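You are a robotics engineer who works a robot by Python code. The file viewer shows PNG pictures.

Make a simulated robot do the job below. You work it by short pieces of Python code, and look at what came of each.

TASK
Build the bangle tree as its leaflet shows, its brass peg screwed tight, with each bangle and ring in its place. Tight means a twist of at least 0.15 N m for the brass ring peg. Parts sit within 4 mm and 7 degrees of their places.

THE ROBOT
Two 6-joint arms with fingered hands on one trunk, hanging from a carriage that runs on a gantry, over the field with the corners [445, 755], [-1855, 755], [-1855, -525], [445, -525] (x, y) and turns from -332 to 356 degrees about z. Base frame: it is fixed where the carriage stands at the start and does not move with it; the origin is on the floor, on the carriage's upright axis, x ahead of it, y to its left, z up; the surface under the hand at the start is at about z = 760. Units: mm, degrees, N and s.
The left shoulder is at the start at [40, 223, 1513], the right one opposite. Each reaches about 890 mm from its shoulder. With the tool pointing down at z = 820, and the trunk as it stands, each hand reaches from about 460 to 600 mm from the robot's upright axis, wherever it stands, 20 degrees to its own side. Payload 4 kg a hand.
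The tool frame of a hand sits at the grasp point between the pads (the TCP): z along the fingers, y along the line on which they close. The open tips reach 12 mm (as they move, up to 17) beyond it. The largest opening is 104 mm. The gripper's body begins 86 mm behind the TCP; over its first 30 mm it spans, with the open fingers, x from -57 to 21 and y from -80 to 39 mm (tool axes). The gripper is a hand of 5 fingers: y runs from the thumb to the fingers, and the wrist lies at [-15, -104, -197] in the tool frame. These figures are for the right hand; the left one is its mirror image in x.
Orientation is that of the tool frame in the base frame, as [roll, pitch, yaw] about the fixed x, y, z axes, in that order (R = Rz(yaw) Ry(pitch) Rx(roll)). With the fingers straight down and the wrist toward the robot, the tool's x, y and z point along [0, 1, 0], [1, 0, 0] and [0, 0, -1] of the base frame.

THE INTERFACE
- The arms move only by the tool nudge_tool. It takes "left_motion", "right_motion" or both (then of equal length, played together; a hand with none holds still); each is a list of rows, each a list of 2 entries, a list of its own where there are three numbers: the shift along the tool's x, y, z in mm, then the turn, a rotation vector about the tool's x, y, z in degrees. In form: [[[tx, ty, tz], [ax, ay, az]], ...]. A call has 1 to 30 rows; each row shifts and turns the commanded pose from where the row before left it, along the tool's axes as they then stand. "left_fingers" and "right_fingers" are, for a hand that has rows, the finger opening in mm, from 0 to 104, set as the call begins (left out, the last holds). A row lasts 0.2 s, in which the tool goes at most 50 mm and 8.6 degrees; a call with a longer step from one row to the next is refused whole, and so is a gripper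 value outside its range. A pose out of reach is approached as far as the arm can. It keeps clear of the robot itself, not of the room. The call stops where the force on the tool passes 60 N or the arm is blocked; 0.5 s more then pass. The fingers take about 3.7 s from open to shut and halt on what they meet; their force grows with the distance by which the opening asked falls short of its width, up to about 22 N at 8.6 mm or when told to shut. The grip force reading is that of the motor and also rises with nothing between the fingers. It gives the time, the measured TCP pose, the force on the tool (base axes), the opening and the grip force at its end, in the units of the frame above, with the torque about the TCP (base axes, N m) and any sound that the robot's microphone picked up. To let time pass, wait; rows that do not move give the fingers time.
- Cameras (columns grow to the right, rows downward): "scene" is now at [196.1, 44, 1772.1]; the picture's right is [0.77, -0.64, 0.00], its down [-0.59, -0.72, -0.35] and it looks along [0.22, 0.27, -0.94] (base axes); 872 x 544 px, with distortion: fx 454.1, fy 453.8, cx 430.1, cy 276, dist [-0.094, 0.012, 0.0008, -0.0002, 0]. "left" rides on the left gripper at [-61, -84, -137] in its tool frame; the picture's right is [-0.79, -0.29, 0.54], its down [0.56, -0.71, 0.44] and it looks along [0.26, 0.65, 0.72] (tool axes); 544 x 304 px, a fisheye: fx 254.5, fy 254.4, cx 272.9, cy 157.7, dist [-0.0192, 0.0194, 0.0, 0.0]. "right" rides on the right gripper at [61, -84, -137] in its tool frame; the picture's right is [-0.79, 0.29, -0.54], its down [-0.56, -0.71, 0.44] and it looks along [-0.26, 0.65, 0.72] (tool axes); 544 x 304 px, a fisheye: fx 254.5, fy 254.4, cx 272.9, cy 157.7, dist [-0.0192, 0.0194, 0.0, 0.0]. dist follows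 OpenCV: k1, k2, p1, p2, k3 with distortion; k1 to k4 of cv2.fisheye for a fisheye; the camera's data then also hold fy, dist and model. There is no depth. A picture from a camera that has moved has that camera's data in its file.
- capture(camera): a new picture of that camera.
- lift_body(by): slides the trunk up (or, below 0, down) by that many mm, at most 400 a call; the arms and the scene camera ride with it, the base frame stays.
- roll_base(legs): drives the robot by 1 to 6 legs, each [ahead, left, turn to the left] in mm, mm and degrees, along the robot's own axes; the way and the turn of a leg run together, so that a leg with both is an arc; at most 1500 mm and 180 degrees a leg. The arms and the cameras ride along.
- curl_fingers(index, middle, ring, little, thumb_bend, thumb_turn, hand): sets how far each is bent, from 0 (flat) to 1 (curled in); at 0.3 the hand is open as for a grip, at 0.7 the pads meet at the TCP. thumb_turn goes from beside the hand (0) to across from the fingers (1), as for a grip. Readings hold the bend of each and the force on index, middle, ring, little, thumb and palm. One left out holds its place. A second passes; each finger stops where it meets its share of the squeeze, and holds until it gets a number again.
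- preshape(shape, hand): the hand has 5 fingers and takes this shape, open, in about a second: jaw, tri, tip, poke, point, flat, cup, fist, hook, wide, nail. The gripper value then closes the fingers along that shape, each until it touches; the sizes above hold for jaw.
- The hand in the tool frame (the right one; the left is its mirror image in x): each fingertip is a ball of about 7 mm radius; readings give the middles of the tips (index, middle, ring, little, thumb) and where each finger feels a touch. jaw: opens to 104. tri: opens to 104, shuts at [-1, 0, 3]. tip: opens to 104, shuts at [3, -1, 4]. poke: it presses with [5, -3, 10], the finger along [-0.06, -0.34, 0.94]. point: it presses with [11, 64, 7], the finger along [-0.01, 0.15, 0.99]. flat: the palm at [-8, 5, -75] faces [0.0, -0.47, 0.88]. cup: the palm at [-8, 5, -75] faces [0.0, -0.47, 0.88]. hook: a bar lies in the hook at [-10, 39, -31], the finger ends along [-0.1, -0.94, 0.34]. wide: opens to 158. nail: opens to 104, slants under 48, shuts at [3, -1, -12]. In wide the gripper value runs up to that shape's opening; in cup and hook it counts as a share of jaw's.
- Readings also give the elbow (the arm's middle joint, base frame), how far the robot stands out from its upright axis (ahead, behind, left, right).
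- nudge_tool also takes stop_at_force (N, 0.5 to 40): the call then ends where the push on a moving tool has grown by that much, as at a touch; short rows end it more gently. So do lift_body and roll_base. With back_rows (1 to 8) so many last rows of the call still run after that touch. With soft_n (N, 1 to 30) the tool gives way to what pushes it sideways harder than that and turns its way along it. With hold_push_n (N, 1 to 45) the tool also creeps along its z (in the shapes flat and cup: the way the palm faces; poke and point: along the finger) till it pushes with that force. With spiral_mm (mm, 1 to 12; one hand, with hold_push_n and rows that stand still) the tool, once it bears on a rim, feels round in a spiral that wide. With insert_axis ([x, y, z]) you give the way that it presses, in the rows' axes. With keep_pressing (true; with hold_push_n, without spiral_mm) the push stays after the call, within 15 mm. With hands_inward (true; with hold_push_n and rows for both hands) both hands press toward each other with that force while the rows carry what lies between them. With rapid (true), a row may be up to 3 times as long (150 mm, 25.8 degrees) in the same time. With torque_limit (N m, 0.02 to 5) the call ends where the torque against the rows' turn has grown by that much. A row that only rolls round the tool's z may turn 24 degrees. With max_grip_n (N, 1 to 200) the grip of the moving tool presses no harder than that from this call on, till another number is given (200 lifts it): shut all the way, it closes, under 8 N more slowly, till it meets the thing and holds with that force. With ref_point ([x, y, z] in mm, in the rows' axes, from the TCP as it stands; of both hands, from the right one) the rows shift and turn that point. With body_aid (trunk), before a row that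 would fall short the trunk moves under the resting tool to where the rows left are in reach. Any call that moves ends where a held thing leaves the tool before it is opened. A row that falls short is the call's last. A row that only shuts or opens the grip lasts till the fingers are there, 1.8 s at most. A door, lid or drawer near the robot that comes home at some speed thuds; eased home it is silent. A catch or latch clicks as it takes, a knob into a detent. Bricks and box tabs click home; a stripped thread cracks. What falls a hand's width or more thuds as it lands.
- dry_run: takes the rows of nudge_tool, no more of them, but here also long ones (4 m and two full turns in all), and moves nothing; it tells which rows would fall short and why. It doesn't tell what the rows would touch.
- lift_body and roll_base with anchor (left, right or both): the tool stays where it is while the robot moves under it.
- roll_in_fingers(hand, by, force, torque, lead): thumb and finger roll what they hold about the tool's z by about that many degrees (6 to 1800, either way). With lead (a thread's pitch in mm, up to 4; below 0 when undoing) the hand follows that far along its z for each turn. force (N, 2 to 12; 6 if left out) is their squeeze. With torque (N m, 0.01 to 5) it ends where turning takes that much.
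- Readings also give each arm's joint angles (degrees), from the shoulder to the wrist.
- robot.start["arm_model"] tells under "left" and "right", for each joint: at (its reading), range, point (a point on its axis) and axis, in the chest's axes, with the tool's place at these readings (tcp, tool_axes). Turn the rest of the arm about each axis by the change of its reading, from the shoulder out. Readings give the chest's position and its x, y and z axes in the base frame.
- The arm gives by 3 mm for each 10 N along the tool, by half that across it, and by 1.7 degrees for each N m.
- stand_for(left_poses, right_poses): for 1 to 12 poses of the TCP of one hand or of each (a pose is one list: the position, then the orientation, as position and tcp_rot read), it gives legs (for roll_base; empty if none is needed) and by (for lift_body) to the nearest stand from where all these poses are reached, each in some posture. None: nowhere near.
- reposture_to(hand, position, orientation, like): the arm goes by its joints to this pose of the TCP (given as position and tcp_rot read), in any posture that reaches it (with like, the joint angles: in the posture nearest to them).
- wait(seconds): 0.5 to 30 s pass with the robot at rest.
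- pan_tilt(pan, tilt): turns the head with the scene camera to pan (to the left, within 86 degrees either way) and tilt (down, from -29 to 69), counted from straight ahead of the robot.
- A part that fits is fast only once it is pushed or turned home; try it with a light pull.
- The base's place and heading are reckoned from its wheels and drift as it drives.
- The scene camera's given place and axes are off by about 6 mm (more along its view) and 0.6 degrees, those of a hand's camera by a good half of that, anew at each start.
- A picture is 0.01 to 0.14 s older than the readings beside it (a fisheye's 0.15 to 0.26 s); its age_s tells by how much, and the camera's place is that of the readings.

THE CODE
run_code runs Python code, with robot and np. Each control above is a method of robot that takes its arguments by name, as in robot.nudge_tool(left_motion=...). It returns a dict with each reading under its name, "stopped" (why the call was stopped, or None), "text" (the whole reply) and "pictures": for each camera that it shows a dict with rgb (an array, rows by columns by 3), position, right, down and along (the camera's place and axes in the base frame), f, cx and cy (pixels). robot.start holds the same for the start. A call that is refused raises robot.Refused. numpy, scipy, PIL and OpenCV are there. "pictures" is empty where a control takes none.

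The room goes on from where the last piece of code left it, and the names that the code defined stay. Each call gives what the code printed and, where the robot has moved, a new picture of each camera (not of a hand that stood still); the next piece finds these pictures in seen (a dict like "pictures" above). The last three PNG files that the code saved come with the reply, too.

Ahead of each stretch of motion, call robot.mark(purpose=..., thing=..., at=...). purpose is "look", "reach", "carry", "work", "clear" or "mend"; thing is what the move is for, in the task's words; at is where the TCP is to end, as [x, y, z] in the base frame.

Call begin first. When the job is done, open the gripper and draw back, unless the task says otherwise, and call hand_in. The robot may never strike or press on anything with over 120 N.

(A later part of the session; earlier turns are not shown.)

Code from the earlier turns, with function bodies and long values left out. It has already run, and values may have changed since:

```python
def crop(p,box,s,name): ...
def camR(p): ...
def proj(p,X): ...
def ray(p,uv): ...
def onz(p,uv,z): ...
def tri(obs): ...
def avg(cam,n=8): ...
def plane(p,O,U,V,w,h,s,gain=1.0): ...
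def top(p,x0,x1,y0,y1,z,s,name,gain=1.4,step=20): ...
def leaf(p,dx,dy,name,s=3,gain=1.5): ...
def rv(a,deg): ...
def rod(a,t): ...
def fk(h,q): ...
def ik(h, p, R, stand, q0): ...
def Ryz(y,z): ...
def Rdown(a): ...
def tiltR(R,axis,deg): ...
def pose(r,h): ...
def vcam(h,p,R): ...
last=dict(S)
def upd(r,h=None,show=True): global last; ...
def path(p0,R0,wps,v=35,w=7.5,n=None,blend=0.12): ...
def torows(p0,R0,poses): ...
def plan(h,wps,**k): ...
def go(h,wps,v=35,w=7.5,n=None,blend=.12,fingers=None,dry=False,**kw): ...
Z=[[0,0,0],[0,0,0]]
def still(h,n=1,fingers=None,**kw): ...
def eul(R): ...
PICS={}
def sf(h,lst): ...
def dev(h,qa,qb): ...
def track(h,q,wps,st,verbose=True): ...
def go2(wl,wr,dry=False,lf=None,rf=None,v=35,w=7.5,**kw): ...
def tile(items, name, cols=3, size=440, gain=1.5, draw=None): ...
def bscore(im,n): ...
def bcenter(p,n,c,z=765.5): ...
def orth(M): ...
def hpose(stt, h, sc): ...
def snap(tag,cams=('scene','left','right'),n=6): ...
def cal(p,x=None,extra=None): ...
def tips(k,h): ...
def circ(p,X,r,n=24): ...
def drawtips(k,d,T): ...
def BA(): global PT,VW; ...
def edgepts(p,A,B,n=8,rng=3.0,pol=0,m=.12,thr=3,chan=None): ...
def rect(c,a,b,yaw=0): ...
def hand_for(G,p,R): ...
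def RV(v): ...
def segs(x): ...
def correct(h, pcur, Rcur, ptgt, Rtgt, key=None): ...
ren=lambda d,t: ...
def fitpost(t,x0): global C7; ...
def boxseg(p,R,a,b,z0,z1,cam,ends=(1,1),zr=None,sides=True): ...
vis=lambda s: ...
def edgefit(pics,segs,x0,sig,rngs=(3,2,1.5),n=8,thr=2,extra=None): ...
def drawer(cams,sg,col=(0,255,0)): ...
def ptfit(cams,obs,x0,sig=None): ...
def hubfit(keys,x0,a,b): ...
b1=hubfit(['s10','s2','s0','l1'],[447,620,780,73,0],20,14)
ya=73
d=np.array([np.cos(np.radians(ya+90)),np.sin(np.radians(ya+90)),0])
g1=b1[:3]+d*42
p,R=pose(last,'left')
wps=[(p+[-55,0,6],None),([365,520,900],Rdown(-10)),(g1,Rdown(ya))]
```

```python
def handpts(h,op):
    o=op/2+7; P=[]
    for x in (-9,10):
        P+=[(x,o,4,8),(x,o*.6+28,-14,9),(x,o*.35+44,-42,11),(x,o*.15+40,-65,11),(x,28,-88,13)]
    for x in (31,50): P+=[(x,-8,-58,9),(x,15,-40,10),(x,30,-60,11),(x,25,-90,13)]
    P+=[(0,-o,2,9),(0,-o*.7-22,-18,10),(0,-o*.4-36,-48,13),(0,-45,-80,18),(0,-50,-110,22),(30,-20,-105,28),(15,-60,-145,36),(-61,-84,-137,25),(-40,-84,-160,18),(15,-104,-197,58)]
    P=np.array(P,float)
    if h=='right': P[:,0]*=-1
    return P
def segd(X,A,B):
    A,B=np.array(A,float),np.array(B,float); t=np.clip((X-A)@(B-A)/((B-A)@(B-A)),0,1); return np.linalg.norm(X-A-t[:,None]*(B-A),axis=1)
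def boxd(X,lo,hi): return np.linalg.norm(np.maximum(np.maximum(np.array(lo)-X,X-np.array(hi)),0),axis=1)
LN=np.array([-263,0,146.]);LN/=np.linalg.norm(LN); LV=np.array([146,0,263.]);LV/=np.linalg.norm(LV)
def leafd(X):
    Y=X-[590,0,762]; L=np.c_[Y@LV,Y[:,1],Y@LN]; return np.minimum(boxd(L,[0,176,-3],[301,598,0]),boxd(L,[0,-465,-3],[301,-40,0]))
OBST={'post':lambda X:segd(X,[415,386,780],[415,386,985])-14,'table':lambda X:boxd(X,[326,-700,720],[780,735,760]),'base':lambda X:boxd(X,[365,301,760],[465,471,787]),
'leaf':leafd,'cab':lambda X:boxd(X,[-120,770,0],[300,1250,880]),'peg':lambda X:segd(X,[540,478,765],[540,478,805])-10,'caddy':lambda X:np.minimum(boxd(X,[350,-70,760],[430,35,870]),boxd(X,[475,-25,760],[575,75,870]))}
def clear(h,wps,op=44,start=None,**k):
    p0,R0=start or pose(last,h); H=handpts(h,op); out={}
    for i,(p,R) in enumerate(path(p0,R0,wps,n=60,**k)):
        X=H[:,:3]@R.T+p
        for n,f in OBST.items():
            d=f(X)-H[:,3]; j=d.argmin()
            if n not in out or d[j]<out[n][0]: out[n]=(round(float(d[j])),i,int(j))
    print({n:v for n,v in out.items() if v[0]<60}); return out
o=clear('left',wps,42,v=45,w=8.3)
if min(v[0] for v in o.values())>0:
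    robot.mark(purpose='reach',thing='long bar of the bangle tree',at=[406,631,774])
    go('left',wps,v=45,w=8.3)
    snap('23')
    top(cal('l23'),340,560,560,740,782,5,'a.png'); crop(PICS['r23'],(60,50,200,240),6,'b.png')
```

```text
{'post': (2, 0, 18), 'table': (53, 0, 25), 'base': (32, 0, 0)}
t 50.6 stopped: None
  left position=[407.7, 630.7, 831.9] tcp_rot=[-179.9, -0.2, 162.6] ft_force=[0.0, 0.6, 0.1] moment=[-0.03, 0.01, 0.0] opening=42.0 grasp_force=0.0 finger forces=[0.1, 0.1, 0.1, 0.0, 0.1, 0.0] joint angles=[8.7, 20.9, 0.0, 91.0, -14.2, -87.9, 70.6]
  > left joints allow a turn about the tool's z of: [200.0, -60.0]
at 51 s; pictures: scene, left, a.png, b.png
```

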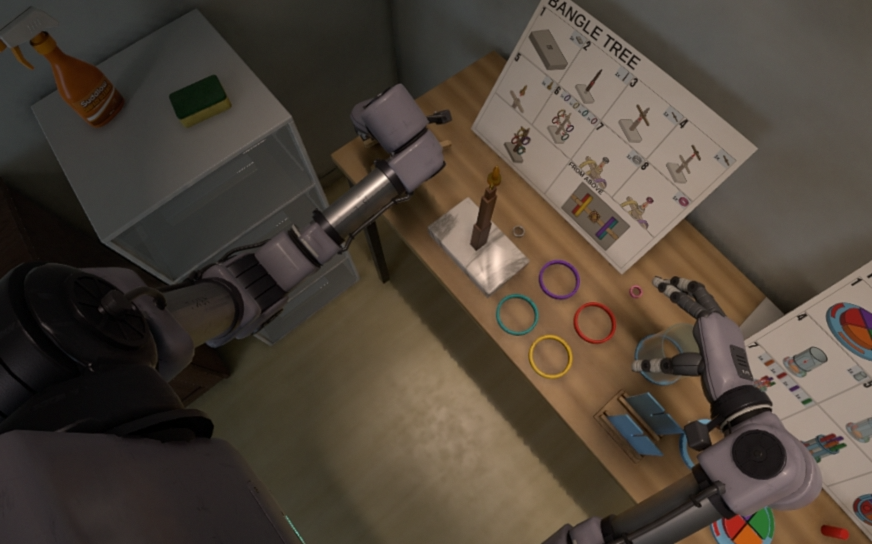

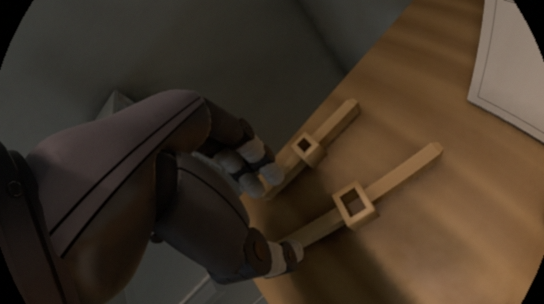

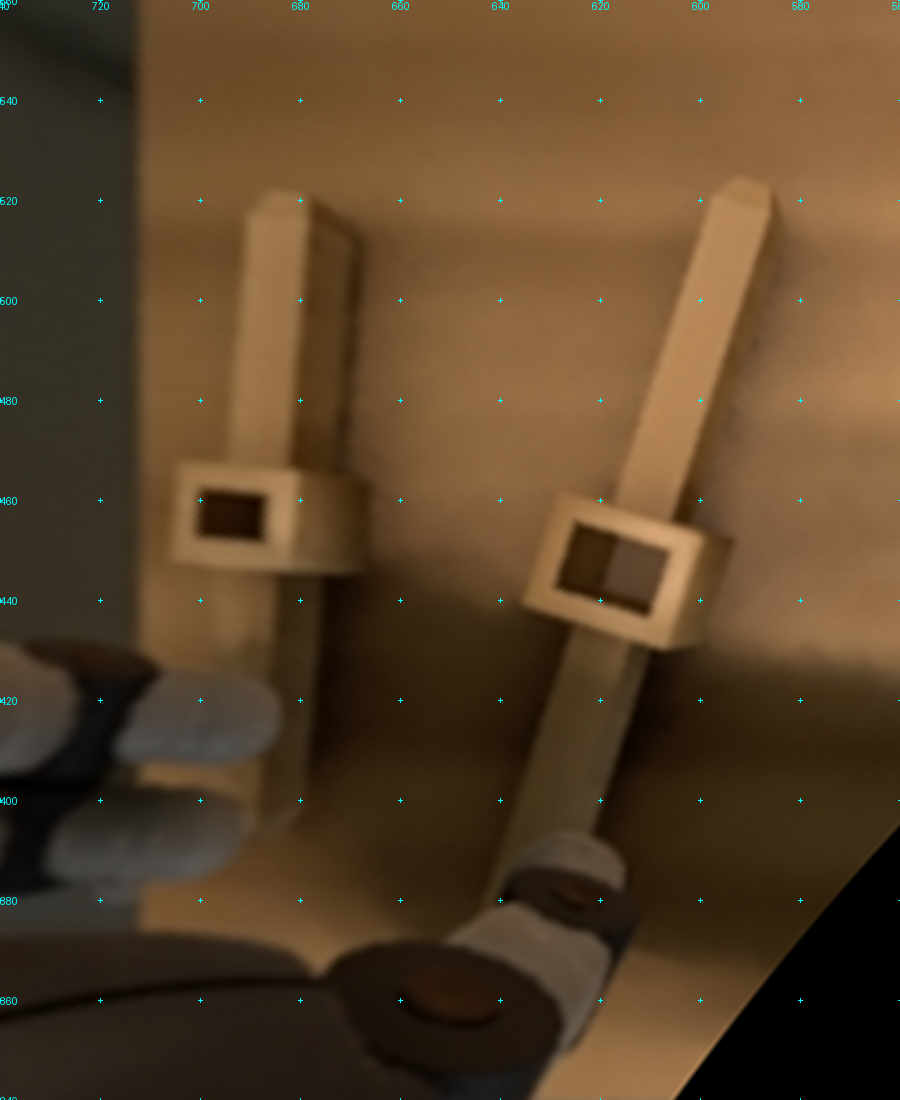

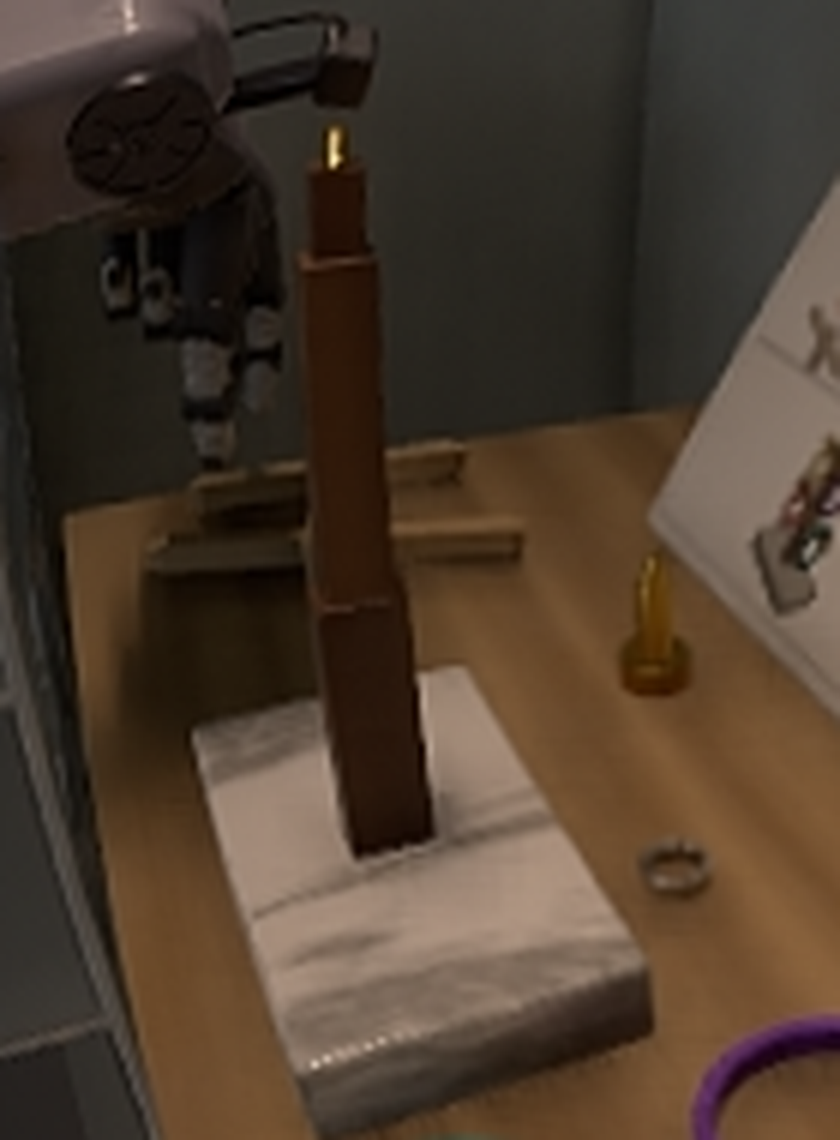

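```python
RX=rv([1,0,0],-90)  # box z -> object y
def barsegs(p,R,D,cam,arms=(1,1)):
    # object: x across the bar, y along it, z up; origin = hub centre
    ha,hb,oa,ob,H,aw,ah,L=D; o=[]
    o+=[(p+R@s[0],p+R@s[1],(R.T@(cam-p))[2]>H/2) for s in rect([0,0,H/2],ha,hb)]
    o+=boxseg(p,R,oa,ob,-H/2,H/2,cam)
    if arms[0]: o+=boxseg(p,R@RX,aw,ah,-L/2+5,-ob/2-6,cam,(0,0))
    if arms[1]: o+=boxseg(p,R@RX,aw,ah,ob/2+6,L/2-5,cam,(0,0))
    return o
keys=['l23','s10','l1','r2']; cams={k:cal(k,extra=VW.get(k)) for k in keys}
res=[];SG={k:[] for k in keys}
for x0,D0 in (([446,618,771,72.7],[19.5,13.5,29.5,22.5,22,12,14,168]),([456.5,693.5,771,86.5],[14,9.7,24.5,20,22,12,14,136])):
    sg=lambda x:{k:barsegs(x[:3],RV([0,0,x[3]]),x[4:],cams[k]['position']) for k in keys}
    x,e=edgefit(cams,sg,x0+D0,[3,3,3,3,1,1,1,1,2,1,3,.01],n=6,thr=1); print(x,e); res.append(x)
    for k in keys: SG[k]+=sg(x)[k]
tile([('l23',365,170,85),('s10',405,143,50),('r2',132,188,32),('l1',275,170,45)],'a.png',cols=2,size=600,draw=drawer(cams,SG),gain=2)
def postsegs(p,R,cam,parts=(1,1,1)):
    o=[]
    if parts[0]: o+=boxseg(p,R,23.7,17.7,0,100,cam,(0,1),(24,100))
    if parts[1]: o+=boxseg(p,R,19.2,13.2,100,190,cam,(0,1))
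    if parts[2]: o+=boxseg(p,R,13.7,9.3,190,212,cam,(0,1))
    return o
PC={'s23':cal('s23'),'r23':cal('r23')}
sg=lambda x:{k:postsegs(x[:3],RV(x[3:6]),PC[k]['position']) for k in PC}
xP,e=edgefit(PC,sg,[415.2,386,767,0,0,0],[1,1,2,2,2,1],n=8,thr=1); print(xP,e,xP[:3]+RV(xP[3:])@[0,0,212])
tile([('s23',487,215,42),('r23',118,100,35)],'b.png',cols=2,size=600,draw=drawer(PC,sg(xP)),gain=2)
```

```text
[445.89 617.61 771.23  71.97  19.96  13.47  29.52  23.63  21.87  12.28  12.94 168.  ] 0.26153785392672946
[457.   694.34 770.42  84.81  13.5    9.53  23.95  20.29  21.86  12.65  12.91 136.  ] 0.2569514762136645
[417.34 386.19 765.04   0.23  -0.19  -0.64] 0.31319590883280496 [416.62 385.34 977.04]
at 51 s; pictures: a.png, b.png
```

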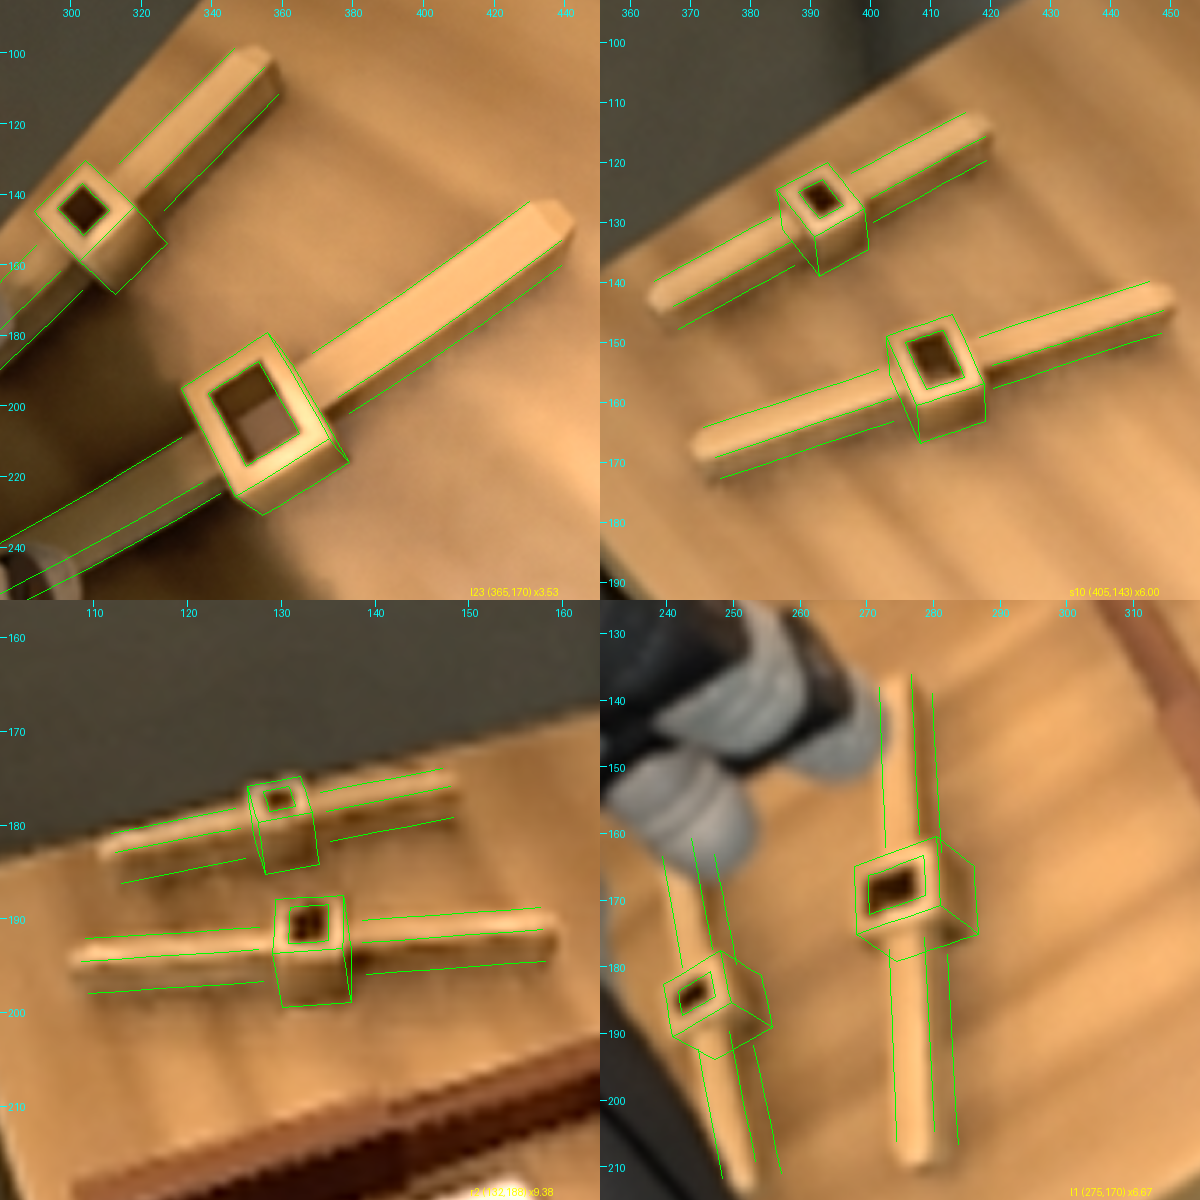

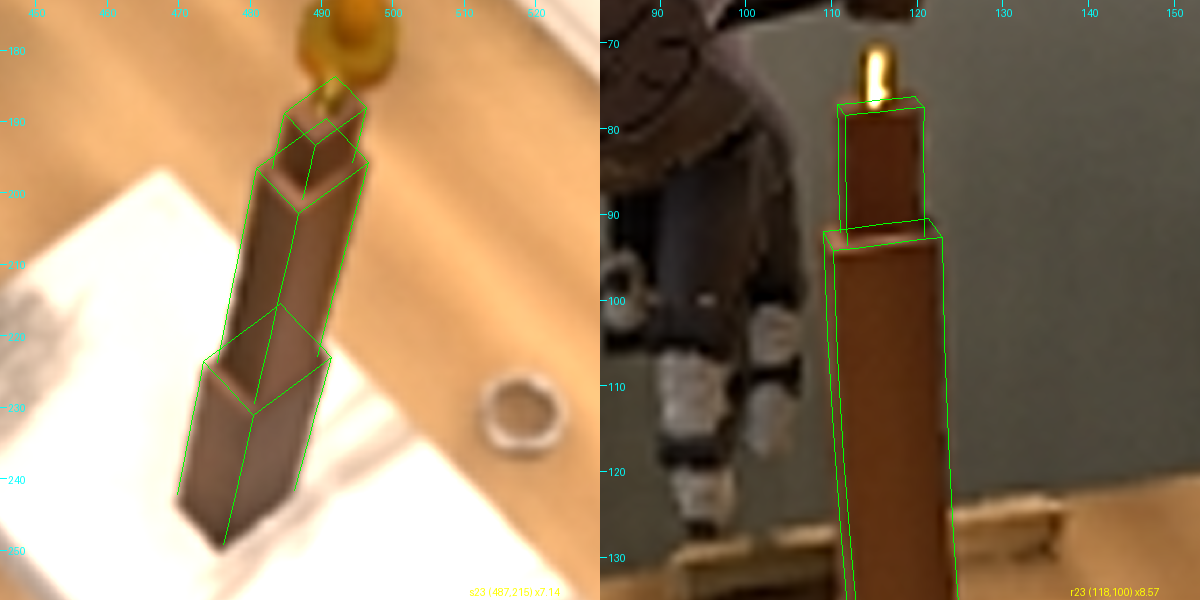

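```python
B1,B2=res; D1=[19.8,13.7,29.5,23.5,22,12.2,13,168]; D2=[14,9.8,24,20,22,12.2,13,136]
ya=B1[3]; d=np.array([np.cos(np.radians(ya+90)),np.sin(np.radians(ya+90)),0]); R=Rdown(ya)
g1=B1[:3]+d*42+R[:,1]*1.5; g1[2]=774.6
robot.mark(purpose='reach',thing='long bar of the bangle tree',at=[float(v) for v in g1])
go('left',[(g1,R)],v=22,fingers=30)
still('left',1,fingers=0)
snap('24')
cams={'l24':cal('l24')}
sg=lambda x:{k:barsegs(x[:3],RV(x[3:6])@RV([0,0,72]),D1,cams[k]['position'],(1,0)) for k in cams}
xb,e=edgefit(cams,sg,[*B1[:3],0,0,0],[4,4,.7,2,2,4],n=8,thr=1,rngs=(5,3,2,1.5)); print(xb,e)
tile([('l24',390,135,100)],'a.png',cols=1,size=900,draw=drawer(cams,sg(xb)),gain=2)
```

```text
t 51.9 stopped: None
  left position=[406.3, 633.3, 774.9] tcp_rot=[179.7, -0.1, 162.0] ft_force=[0.4, 0.5, -0.4] moment=[0.0, -0.03, -0.01] opening=29.5 grasp_force=0.1 finger forces=[0.1, 0.1, 0.0, 0.1, 0.0, 0.1] joint angles=[7.5, 18.6, 0.0, 82.1, -17.1, -77.9, 73.4]
  > left joints allow a turn about the tool's z of: [160.0, -90.0]
t 53.6 stopped: None
  left position=[406.4, 633.4, 775.2] tcp_rot=[179.7, -0.1, 162.1] ft_force=[0.1, 0.1, -0.5] moment=[0.0, -0.02, 0.01] opening=0.0 grasp_force=8.8 finger forces=[0.0, 0.0, 0.1, 0.0, 0.0, 0.0] joint angles=[7.5, 18.7, 0.0, 82.1, -17.1, -77.9, 73.4]
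  > left_mean force: [0.24, -0.18, 0.07]
  > right_mean force: [-0.11, 0.11, -0.05]
  > left joints allow a turn about the tool's z of: [160.0, -90.0]
[445.97 618.38 770.76   1.08 -11.67  -3.36] 0.35016353563123476
at 54 s; pictures: scene, left, a.png
```

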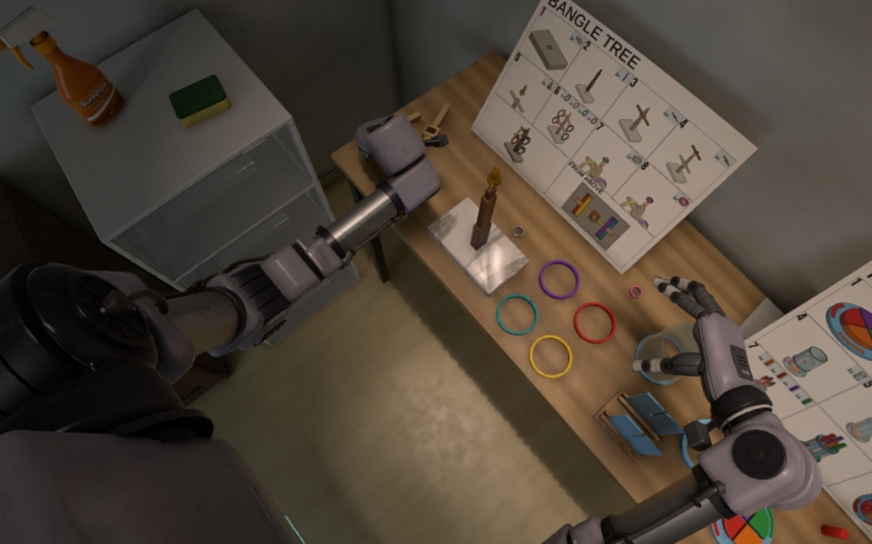

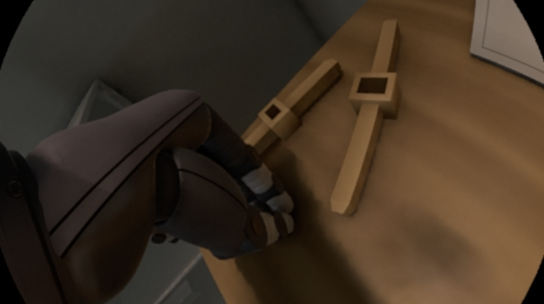

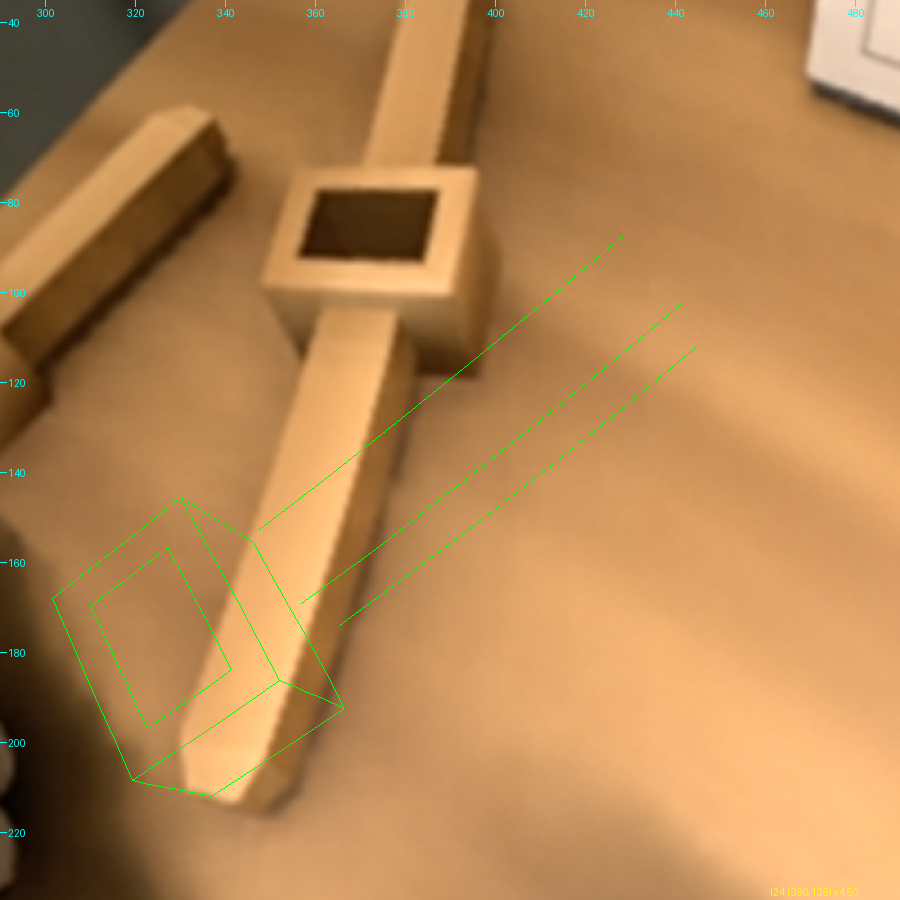

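```python
c=cal('l24'); hubp=onz(c,(372,85),782)[0]; e1=onz(c,[(340,203),(391,22)],777.5); print(hubp,e1)
ya=np.degrees(np.arctan2(*(e1[1]-e1[0])[[1,0]]))+90
cams={'l24':c,'s24':cal('s24'),'r24':cal('r24')}
sg=lambda x:{'l24':barsegs(x[:3],RV([0,0,x[3]]),D1,c['position']),'s24':barsegs(x[:3],RV([0,0,x[3]]),D1,cams['s24']['position'],(1,0))}
xb,e=edgefit(cams,sg,[hubp[0],hubp[1],771,ya],[4,4,2,4],n=8,thr=1); print(xb,e)
S_=sg(xb); S_['r24']=barsegs(xb[:3],RV([0,0,xb[3]]),D1,cams['r24']['position'])
for k in S_: S_[k]+=barsegs(B2[:3],RV([0,0,B2[3]]),D2,cams[k]['position'])
tile([('l24',335,115,105),('l24',375,95,35),('s24',430,125,30),('r24',165,135,35)],'a.png',cols=2,size=600,draw=drawer(cams,S_),gain=2)
def Rtl(ya,t,h='left'):
    R=Rdown(ya); return R@rv([0,1,0],-t if h=='left' else t)
print(Rtl(0,25)@[15,-104,-197])
st=(-60,130,0,1283); q=np.array(last['left_joint angles'])
track('left',q,[([xb[0],xb[1],820],Rtl(xb[3],22)),([xb[0],xb[1],775],Rtl(xb[3],22)),([480,600,900],Rtl(80,22)),([416,386,1010],Rtl(0,22)),([416,386,880],Rtl(0,22))],st);
```

```text
[510.55 635.36 782.  ] [[438.02 601.6  777.5 ]
 [580.37 665.02 777.5 ]]
[510.11 634.79 771.74 114.26] 0.2053622727159993
[-104.     96.85  172.2 ]
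    [510.11 634.79 820.  ] [ 29.19  11.17   0.    56.95 -32.45 -81.99 120.01] err 0 marg 33 sing 79 elb [ 171.11  419.65 1003.04] wr [473.01 503.54 997.23]
    [510.11 634.79 775.  ] [ 30.41  10.38   0.    46.48 -34.33 -74.41 125.48] err 0 marg 33 sing 74 elb [ 177.48  415.03 1006.42] wr [473.   503.54 952.23]
    [480 600 900] [ 13.02  18.3    0.    96.13 -15.1  -83.09  85.75] err 0 marg 32 sing 77 elb [ 83.15 461.08 971.52] wr [ 375.45  512.42 1077.23]
    [ 416  386 1010] [ 10.92  23.04   0.   131.28  37.39 -95.44  31.22] err 0 marg 13 sing 83 elb [ 69.78 487.69 977.81] wr [ 311.6   473.74 1187.24]
    [416 386 880] [  0.11  15.91   0.   118.54  30.27 -76.94  17.58] err 0 marg 14 sing 77 elb [ 10.94 447.37 952.12] wr [ 311.6   473.74 1057.24]
at 54 s; pictures: a.png
```

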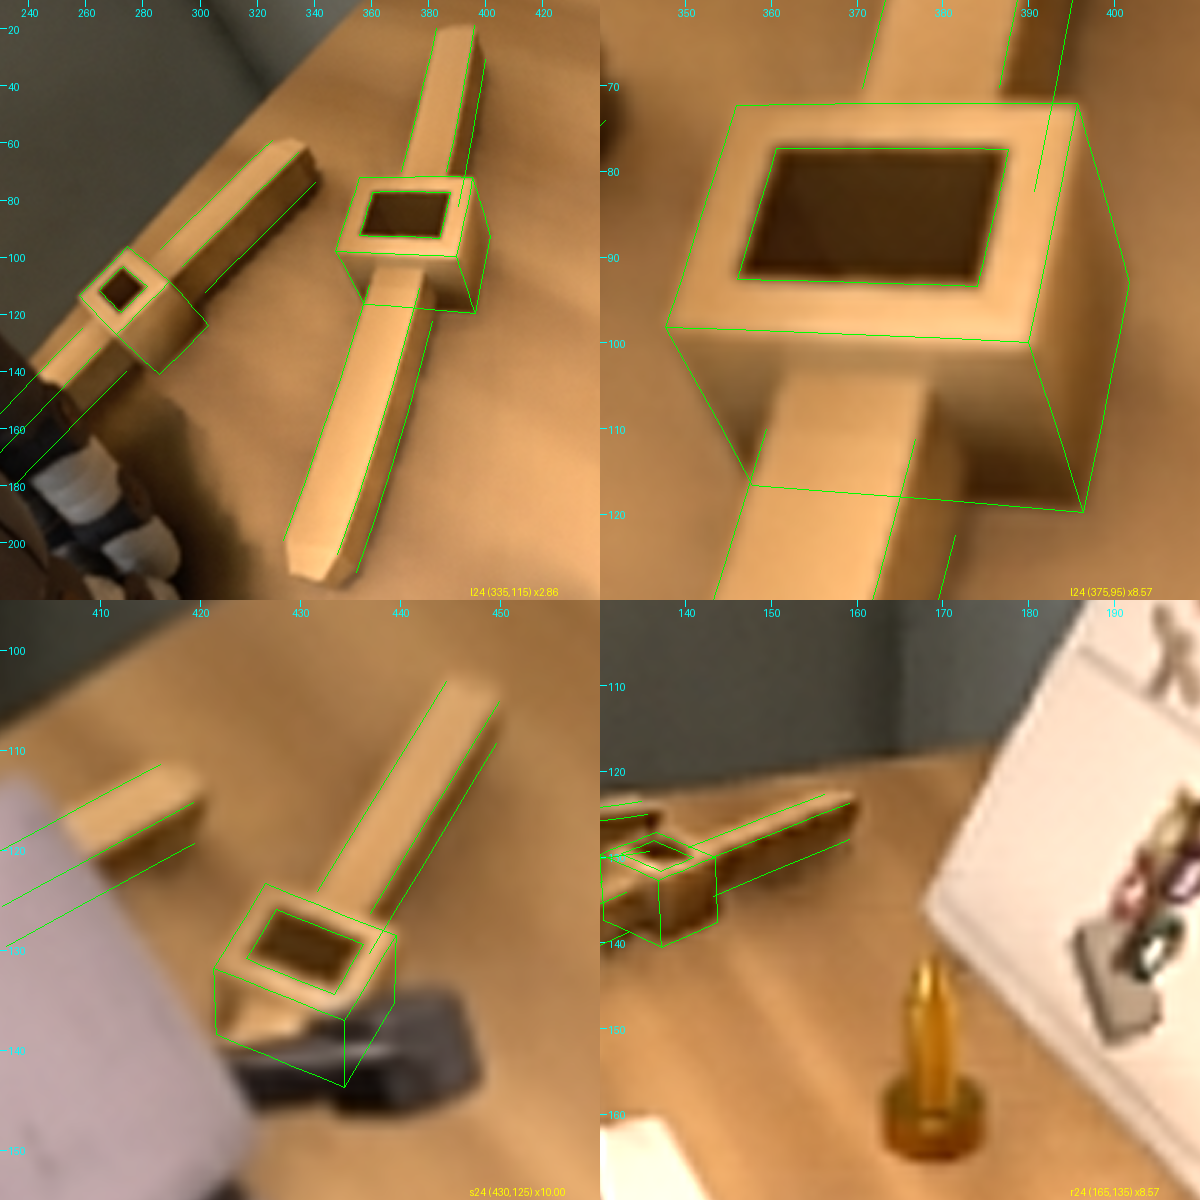

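```python
B1=xb.copy(); p,R=pose(last,'left')
Rg=Rtl(B1[3],22)
robot.mark(purpose='mend',thing='long bar, grip it again at its hub',at=[float(B1[0]),float(B1[1]),775])
go('left',[(p+[15,0,45],None)],v=30)
upd(robot.preshape(shape='tip',hand='left'),'left')
go('left',[([B1[0],B1[1],812],Rg)],v=25,w=5.5,fingers=44)
print(last['left_fingertips'])
snap('25'); print(tips('l25','left'))
cams={k:cal(k) for k in ('l25','r25')}
sg=lambda x:{k:barsegs(x[:3],RV([0,0,x[3]]),D1,cams[k]['position']) for k in ['l25']}
xb,e=edgefit(cams,sg,B1,[4,4,.5,4],n=8,thr=1); print(xb,e)
tile([('l25',320,200,100),('r25',125,105,50)],'a.png',cols=2,size=640,draw=drawer(cams,sg(xb)),gain=2)
```

```text
t 54.7 stopped: None
  left position=[421.5, 633.5, 817.7] tcp_rot=[179.7, -0.1, 162.1] ft_force=[-1.3, -1.0, 0.2] moment=[0.04, 0.0, 0.01] opening=0.0 grasp_force=2.4 finger forces=[0.0, 0.0, 0.0, 0.0, 0.1, 0.0] joint angles=[10.7, 19.7, 0.0, 86.1, -15.7, -84.3, 70.3]
  > left joints allow a turn about the tool's z of: [170.0, -100.0]
t 55.6 stopped: None
  left position=[421.6, 633.3, 817.3] tcp_rot=[179.7, -0.1, 162.1] ft_force=[-0.1, 0.2, -0.2] moment=[0.01, 0.0, -0.01] opening=97.1 grasp_force=0.1 finger forces=[0.1, 0.0, 0.1, 0.0, 0.1, 0.0] joint angles=[10.7, 19.7, 0.0, 86.1, -15.7, -84.3, 70.3]
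t 58.1 stopped: None
  left position=[509.5, 634.6, 814.2] tcp_rot=[-179.4, 21.9, -155.4] ft_force=[0.4, -1.1, -0.2] moment=[-0.03, -0.01, 0.01] opening=43.4 grasp_force=0.1 finger forces=[0.1, 0.0, 0.0, 0.2, 0.0, 0.0] joint angles=[28.9, 11.1, 0.0, 56.5, -32.0, -81.5, 120.6]
  > left joints allow a turn about the tool's z of: [230.0, -70.0]
[[-7.3, 29.3, 3.9], [10.0, -3.5, -47.2], [26.2, -6.8, -55.9], [41.7, -10.0, -62.2], [0.6, -28.4, 3.7]]
[[504.45 664.48 812.56]
 [485.91 620.45 853.85]
 [470.63 609.91 855.92]
 [456.72 600.08 856.02]
 [521.59 608.86 810.35]]
[511.16 633.76 771.74 114.15] 0.24650606428630206
at 58 s; pictures: scene, left, a.png
```

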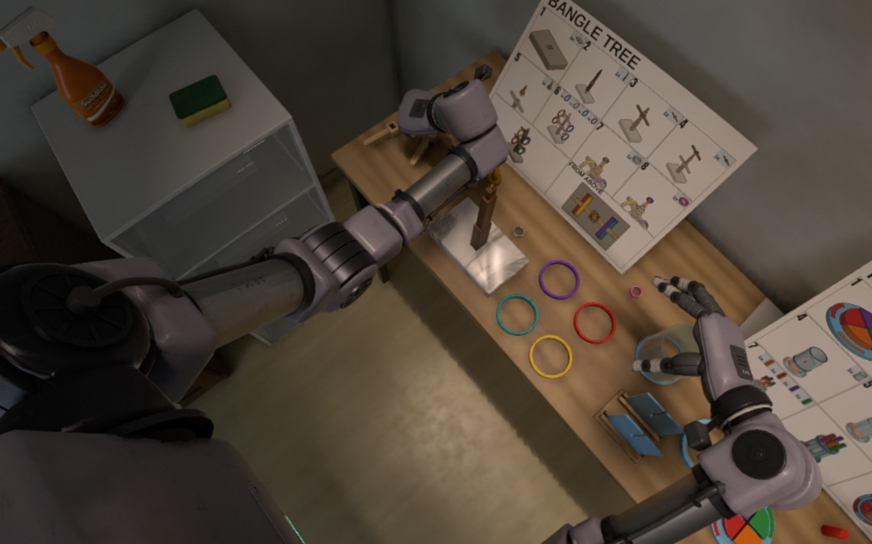

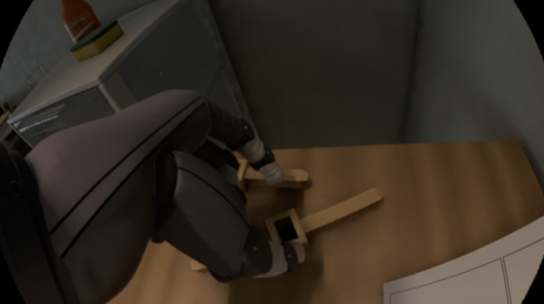

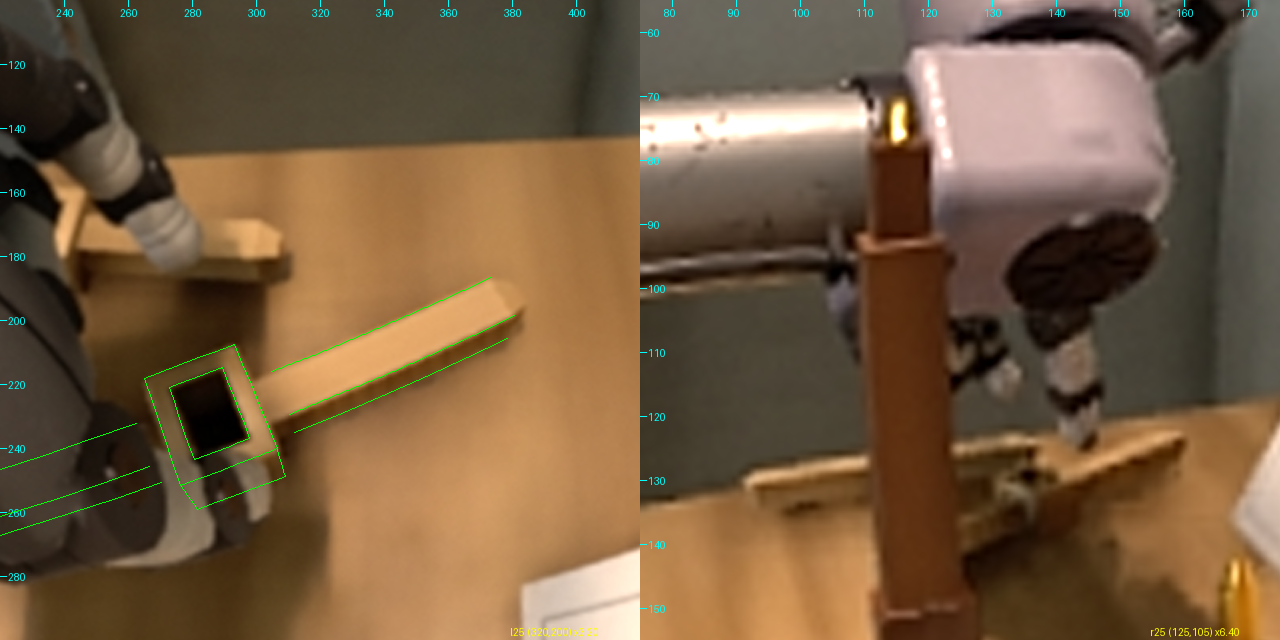

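```python
PC0={'left':np.array([-3.2,0,3.8]),'right':np.array([3.2,0,3.8])}
def pinch(h,c,Rp,skew,pc=None):
    R=Rp@rv([0,0,1],-skew if h=='left' else skew); return np.array(c,float)-R@(PC0[h] if pc is None else pc),R
pg,Rg=pinch('left',[510.8,634.2,772.0],Rtl(114.2,22),9.3)
go('left',[(pg+[0,0,18],Rg),(pg,Rg)],v=16,w=5)
snap('26',n=3); print(tips('l26','left')[[0,4]])
cams={k:cal(k) for k in ('l26','r26')}
sg=lambda x:{k:barsegs(x[:3],RV([0,0,x[3]]),D1,cams[k]['position'],(1,0)) for k in ['l26']}
xb,e=edgefit(cams,sg,B1,[4,4,.5,4],n=8,thr=1); print(xb,e)
tile([('l26',290,205,70),('r26',135,125,30)],'a.png',cols=2,size=640,draw=drawer(cams,sg(xb)),gain=2)
```

```text
t 59.4 stopped: None
  left position=[506.3, 630.2, 774.1] tcp_rot=[-176.4, 22.0, -145.9] ft_force=[-0.8, -0.6, 0.6] moment=[0.0, -0.02, 0.02] opening=43.4 grasp_force=0.1 finger forces=[0.1, 0.0, 0.0, 0.0, 0.0, 0.0] joint angles=[32.6, 10.0, 0.0, 44.1, -31.7, -78.4, 132.3]
  > left joints allow a turn about the tool's z of: [220.0, -40.0]
[[497.31 659.81 771.04]
 [522.35 607.24 771.55]]
[512.62 633.26 771.87 113.86] 0.20325322190568068
at 59 s; pictures: scene, left, a.png
```

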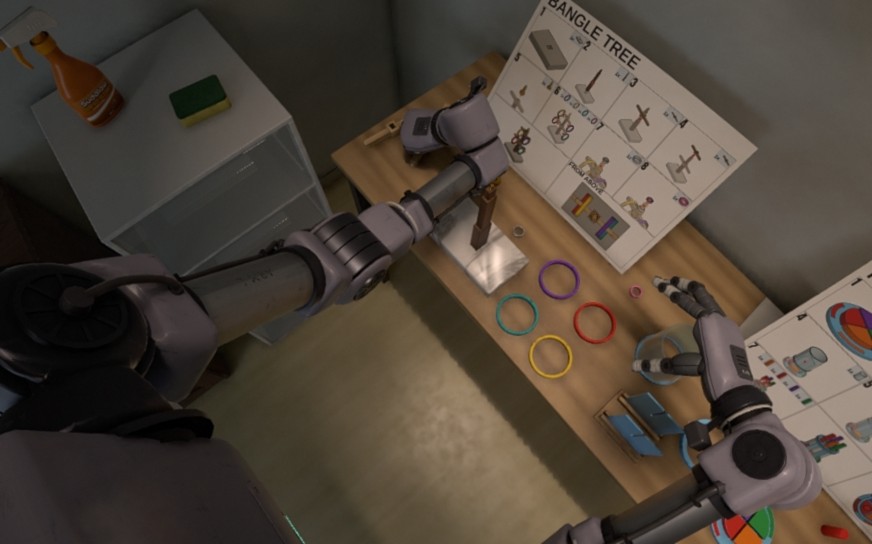

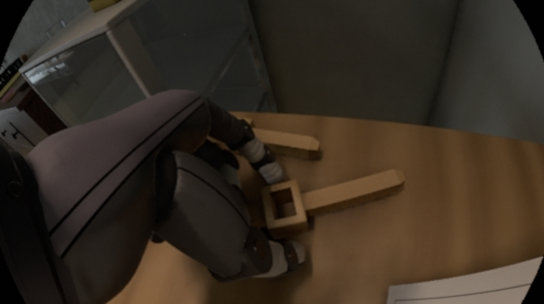

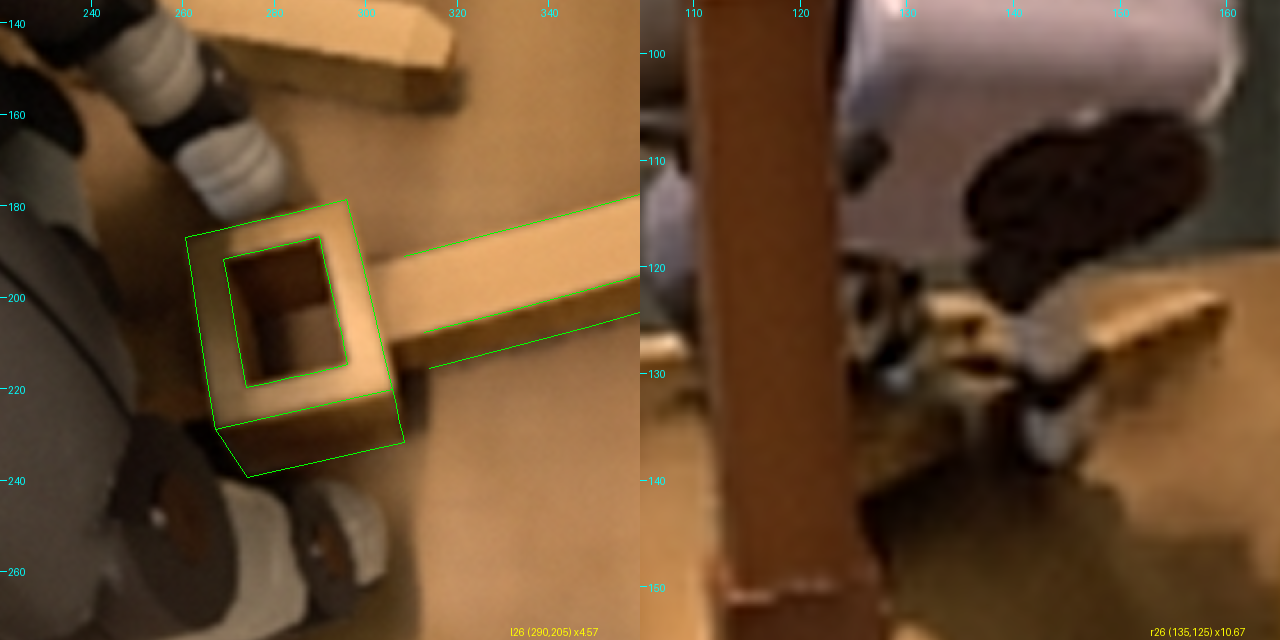

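```python
p,R=pose(last,'left')
rows=torows(p,R,[(p+[2.0,0.4,0.3],R)])+[Z]*5
upd(robot.nudge_tool(left_motion=rows,left_fingers=0,max_grip_n=7.5),'left')
snap('27',n=3); print(last['left_fingertips'],tips('l27','left')[[0,4]])
cams={k:cal(k) for k in ('l27','r27')}
sg=lambda x:{k:barsegs(x[:3],RV([0,0,x[3]]),D1,cams[k]['position'],(1,0)) for k in ['l27']}
xb,e=edgefit(cams,sg,xb,[4,4,.5,4],n=8,thr=1); print(xb,e)
tile([('l27',290,205,70),('r27',135,125,30)],'a.png',cols=2,size=640,draw=drawer(cams,sg(xb)),gain=2)
```

```text
t 61.1 stopped: None
  left position=[507.4, 631.3, 774.9] tcp_rot=[-176.6, 22.0, -146.0] ft_force=[0.5, -0.1, 1.0] moment=[0.0, -0.01, 0.01] opening=24.9 grasp_force=7.3 finger forces=[7.1, 0.0, 0.0, 0.1, 6.9, 0.0] joint angles=[33.1, 10.0, 0.0, 43.4, -31.7, -78.2, 132.3]
  > left_mean force: [-0.05, 0.06, 0.26]
  > left_touch: [[-5.8, 14.9, 3.9], -, -, -, [0.8, -15.2, 3.2]]
  > right_mean force: [0.08, -0.3, 0.03]
  > left joints allow a turn about the tool's z of: [220.0, -30.0]
[[-6.3, 20.0, 4.4], [9.4, -3.5, -53.9], [27.0, -7.1, -60.5], [41.7, -9.7, -65.8], [0.9, -20.2, 3.2]] [[503.23 652.13 771.4 ]
 [519.   614.44 772.08]]
[510.78 631.65 773.59 111.56] 0.3433566377569231
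at 61 s; pictures: scene, left, a.png
```

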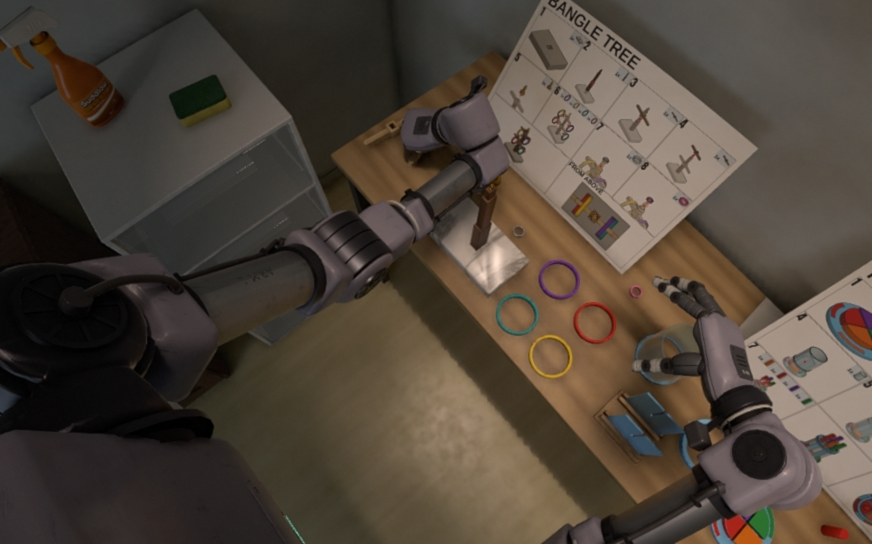

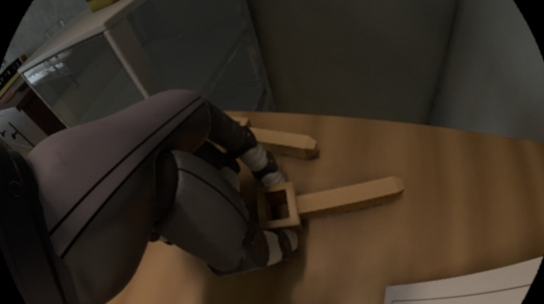

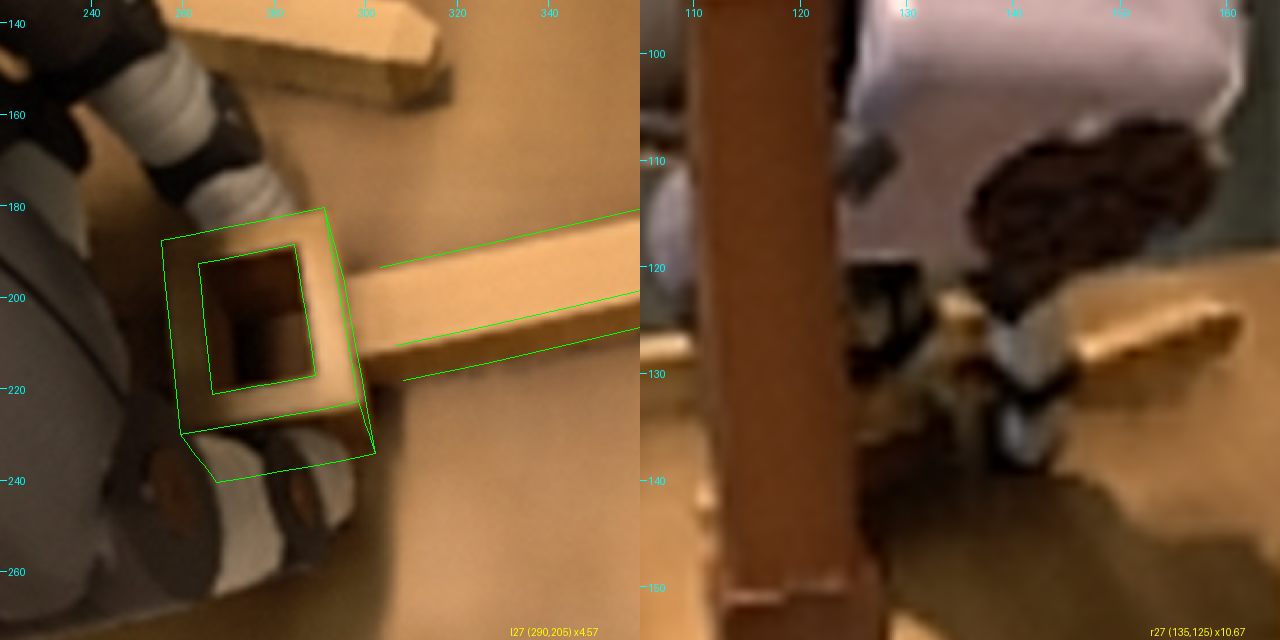

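```python
hp,hR=PICS['l27']['hp']['left']
G=(np.array([-2.7,-0.1,3.8]),hR.T@RV([0,0,xb[3]]))
PX=np.array([416.3,386.0])
pa,Ra=hand_for(G,[*PX,1006],RV([0,0,-.5]))
pm,Rm=hand_for(G,[440,500,1005],RV([0,0,30]))
wps=[(hp+[-3,0,60],None),(pm,Rm),(pa+[0,15,6],Ra),(pa,Ra)]
clear('left',wps,26)
r=go('left',wps,dry=True,v=32,w=7)
if 'every row' in r['text']:
    robot.mark(purpose='carry',thing='long bar onto the post',at=[float(v) for v in pa-[0,0,129]])
    go('left',wps,v=32,w=7,max_grip_n=10)
    snap('28')
    hp,hR=PICS['l28']['hp']['left']
    def fitbar(t,x0,D,xP0,keys='lrs',parts=(1,1,1),rngs=(4,3,2,1.5)):
        global cams
        cams={c+t:cal(c+t) for c in keys}
        sgb=lambda x:{k:barsegs(x[:3],RV(x[3:6]),D,cams[k]['position'],(1,0) if k[0]!='s' else (1,0)) for k in cams}
        xb,e=edgefit(cams,sgb,x0,[3,3,3,5,5,5],n=8,thr=1,rngs=rngs); print('bar',xb,e)
        S_=sgb(xb)
        for k in cams: S_[k]+=postsegs(xP0[:3],RV(xP0[3:6]),cams[k]['position'],parts)
        c=xb[:3]+[0,-25,-12]
        tile([(k,*proj(cams[k],c)[0],{'l':80,'r':36,'s':45}[k[0]]) for k in cams],'a.png',cols=2,size=600,draw=drawer(cams,S_),gain=2)
        tile([(k,*proj(cams[k],xb[:3]+[0,0,-8])[0],{'l':45,'r':25,'s':25}[k[0]]) for k in cams],'b.png',cols=3,size=450,gain=2.2)
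        return xb
    xb=fitbar('28',[*(hp+hR@G[0]),0,0,0],D1,xP)
```

```text
{'post': (6, 59, 5), 'table': (3, 0, 5)}
20 every row is in reach
left fingertips at the last pose, as now bent (base frame): [[439.0, 387.0, 1007.0], [412.0, 420.0, 1055.0], [405.0, 436.0, 1056.0], [399.0, 452.0, 1055.0], [398.0, 387.0, 1007.0]]
t 65.6 stopped: None
  left position=[418.1, 389.4, 1009.5] tcp_rot=[-176.3, 22.0, 102.0] ft_force=[1.4, -0.7, -0.5] moment=[0.0, 0.01, -0.02] opening=25.1 grasp_force=9.9 finger forces=[9.2, 0.1, 0.0, 0.1, 9.3, 0.0] joint angles=[12.7, 16.3, 0.0, 131.1, 26.4, -102.1, 36.0]
  > left_touch: [[-6.0, 15.3, 3.9], -, -, -, [-1.1, -15.1, 2.7]]
  > left joints allow a turn about the tool's z of: [120.0, -20.0]
bar [ 417.82  386.21 1007.16   -0.75   -1.62    0.15] 0.3951291083932246
at 66 s; pictures: scene, left, a.png, b.png
```

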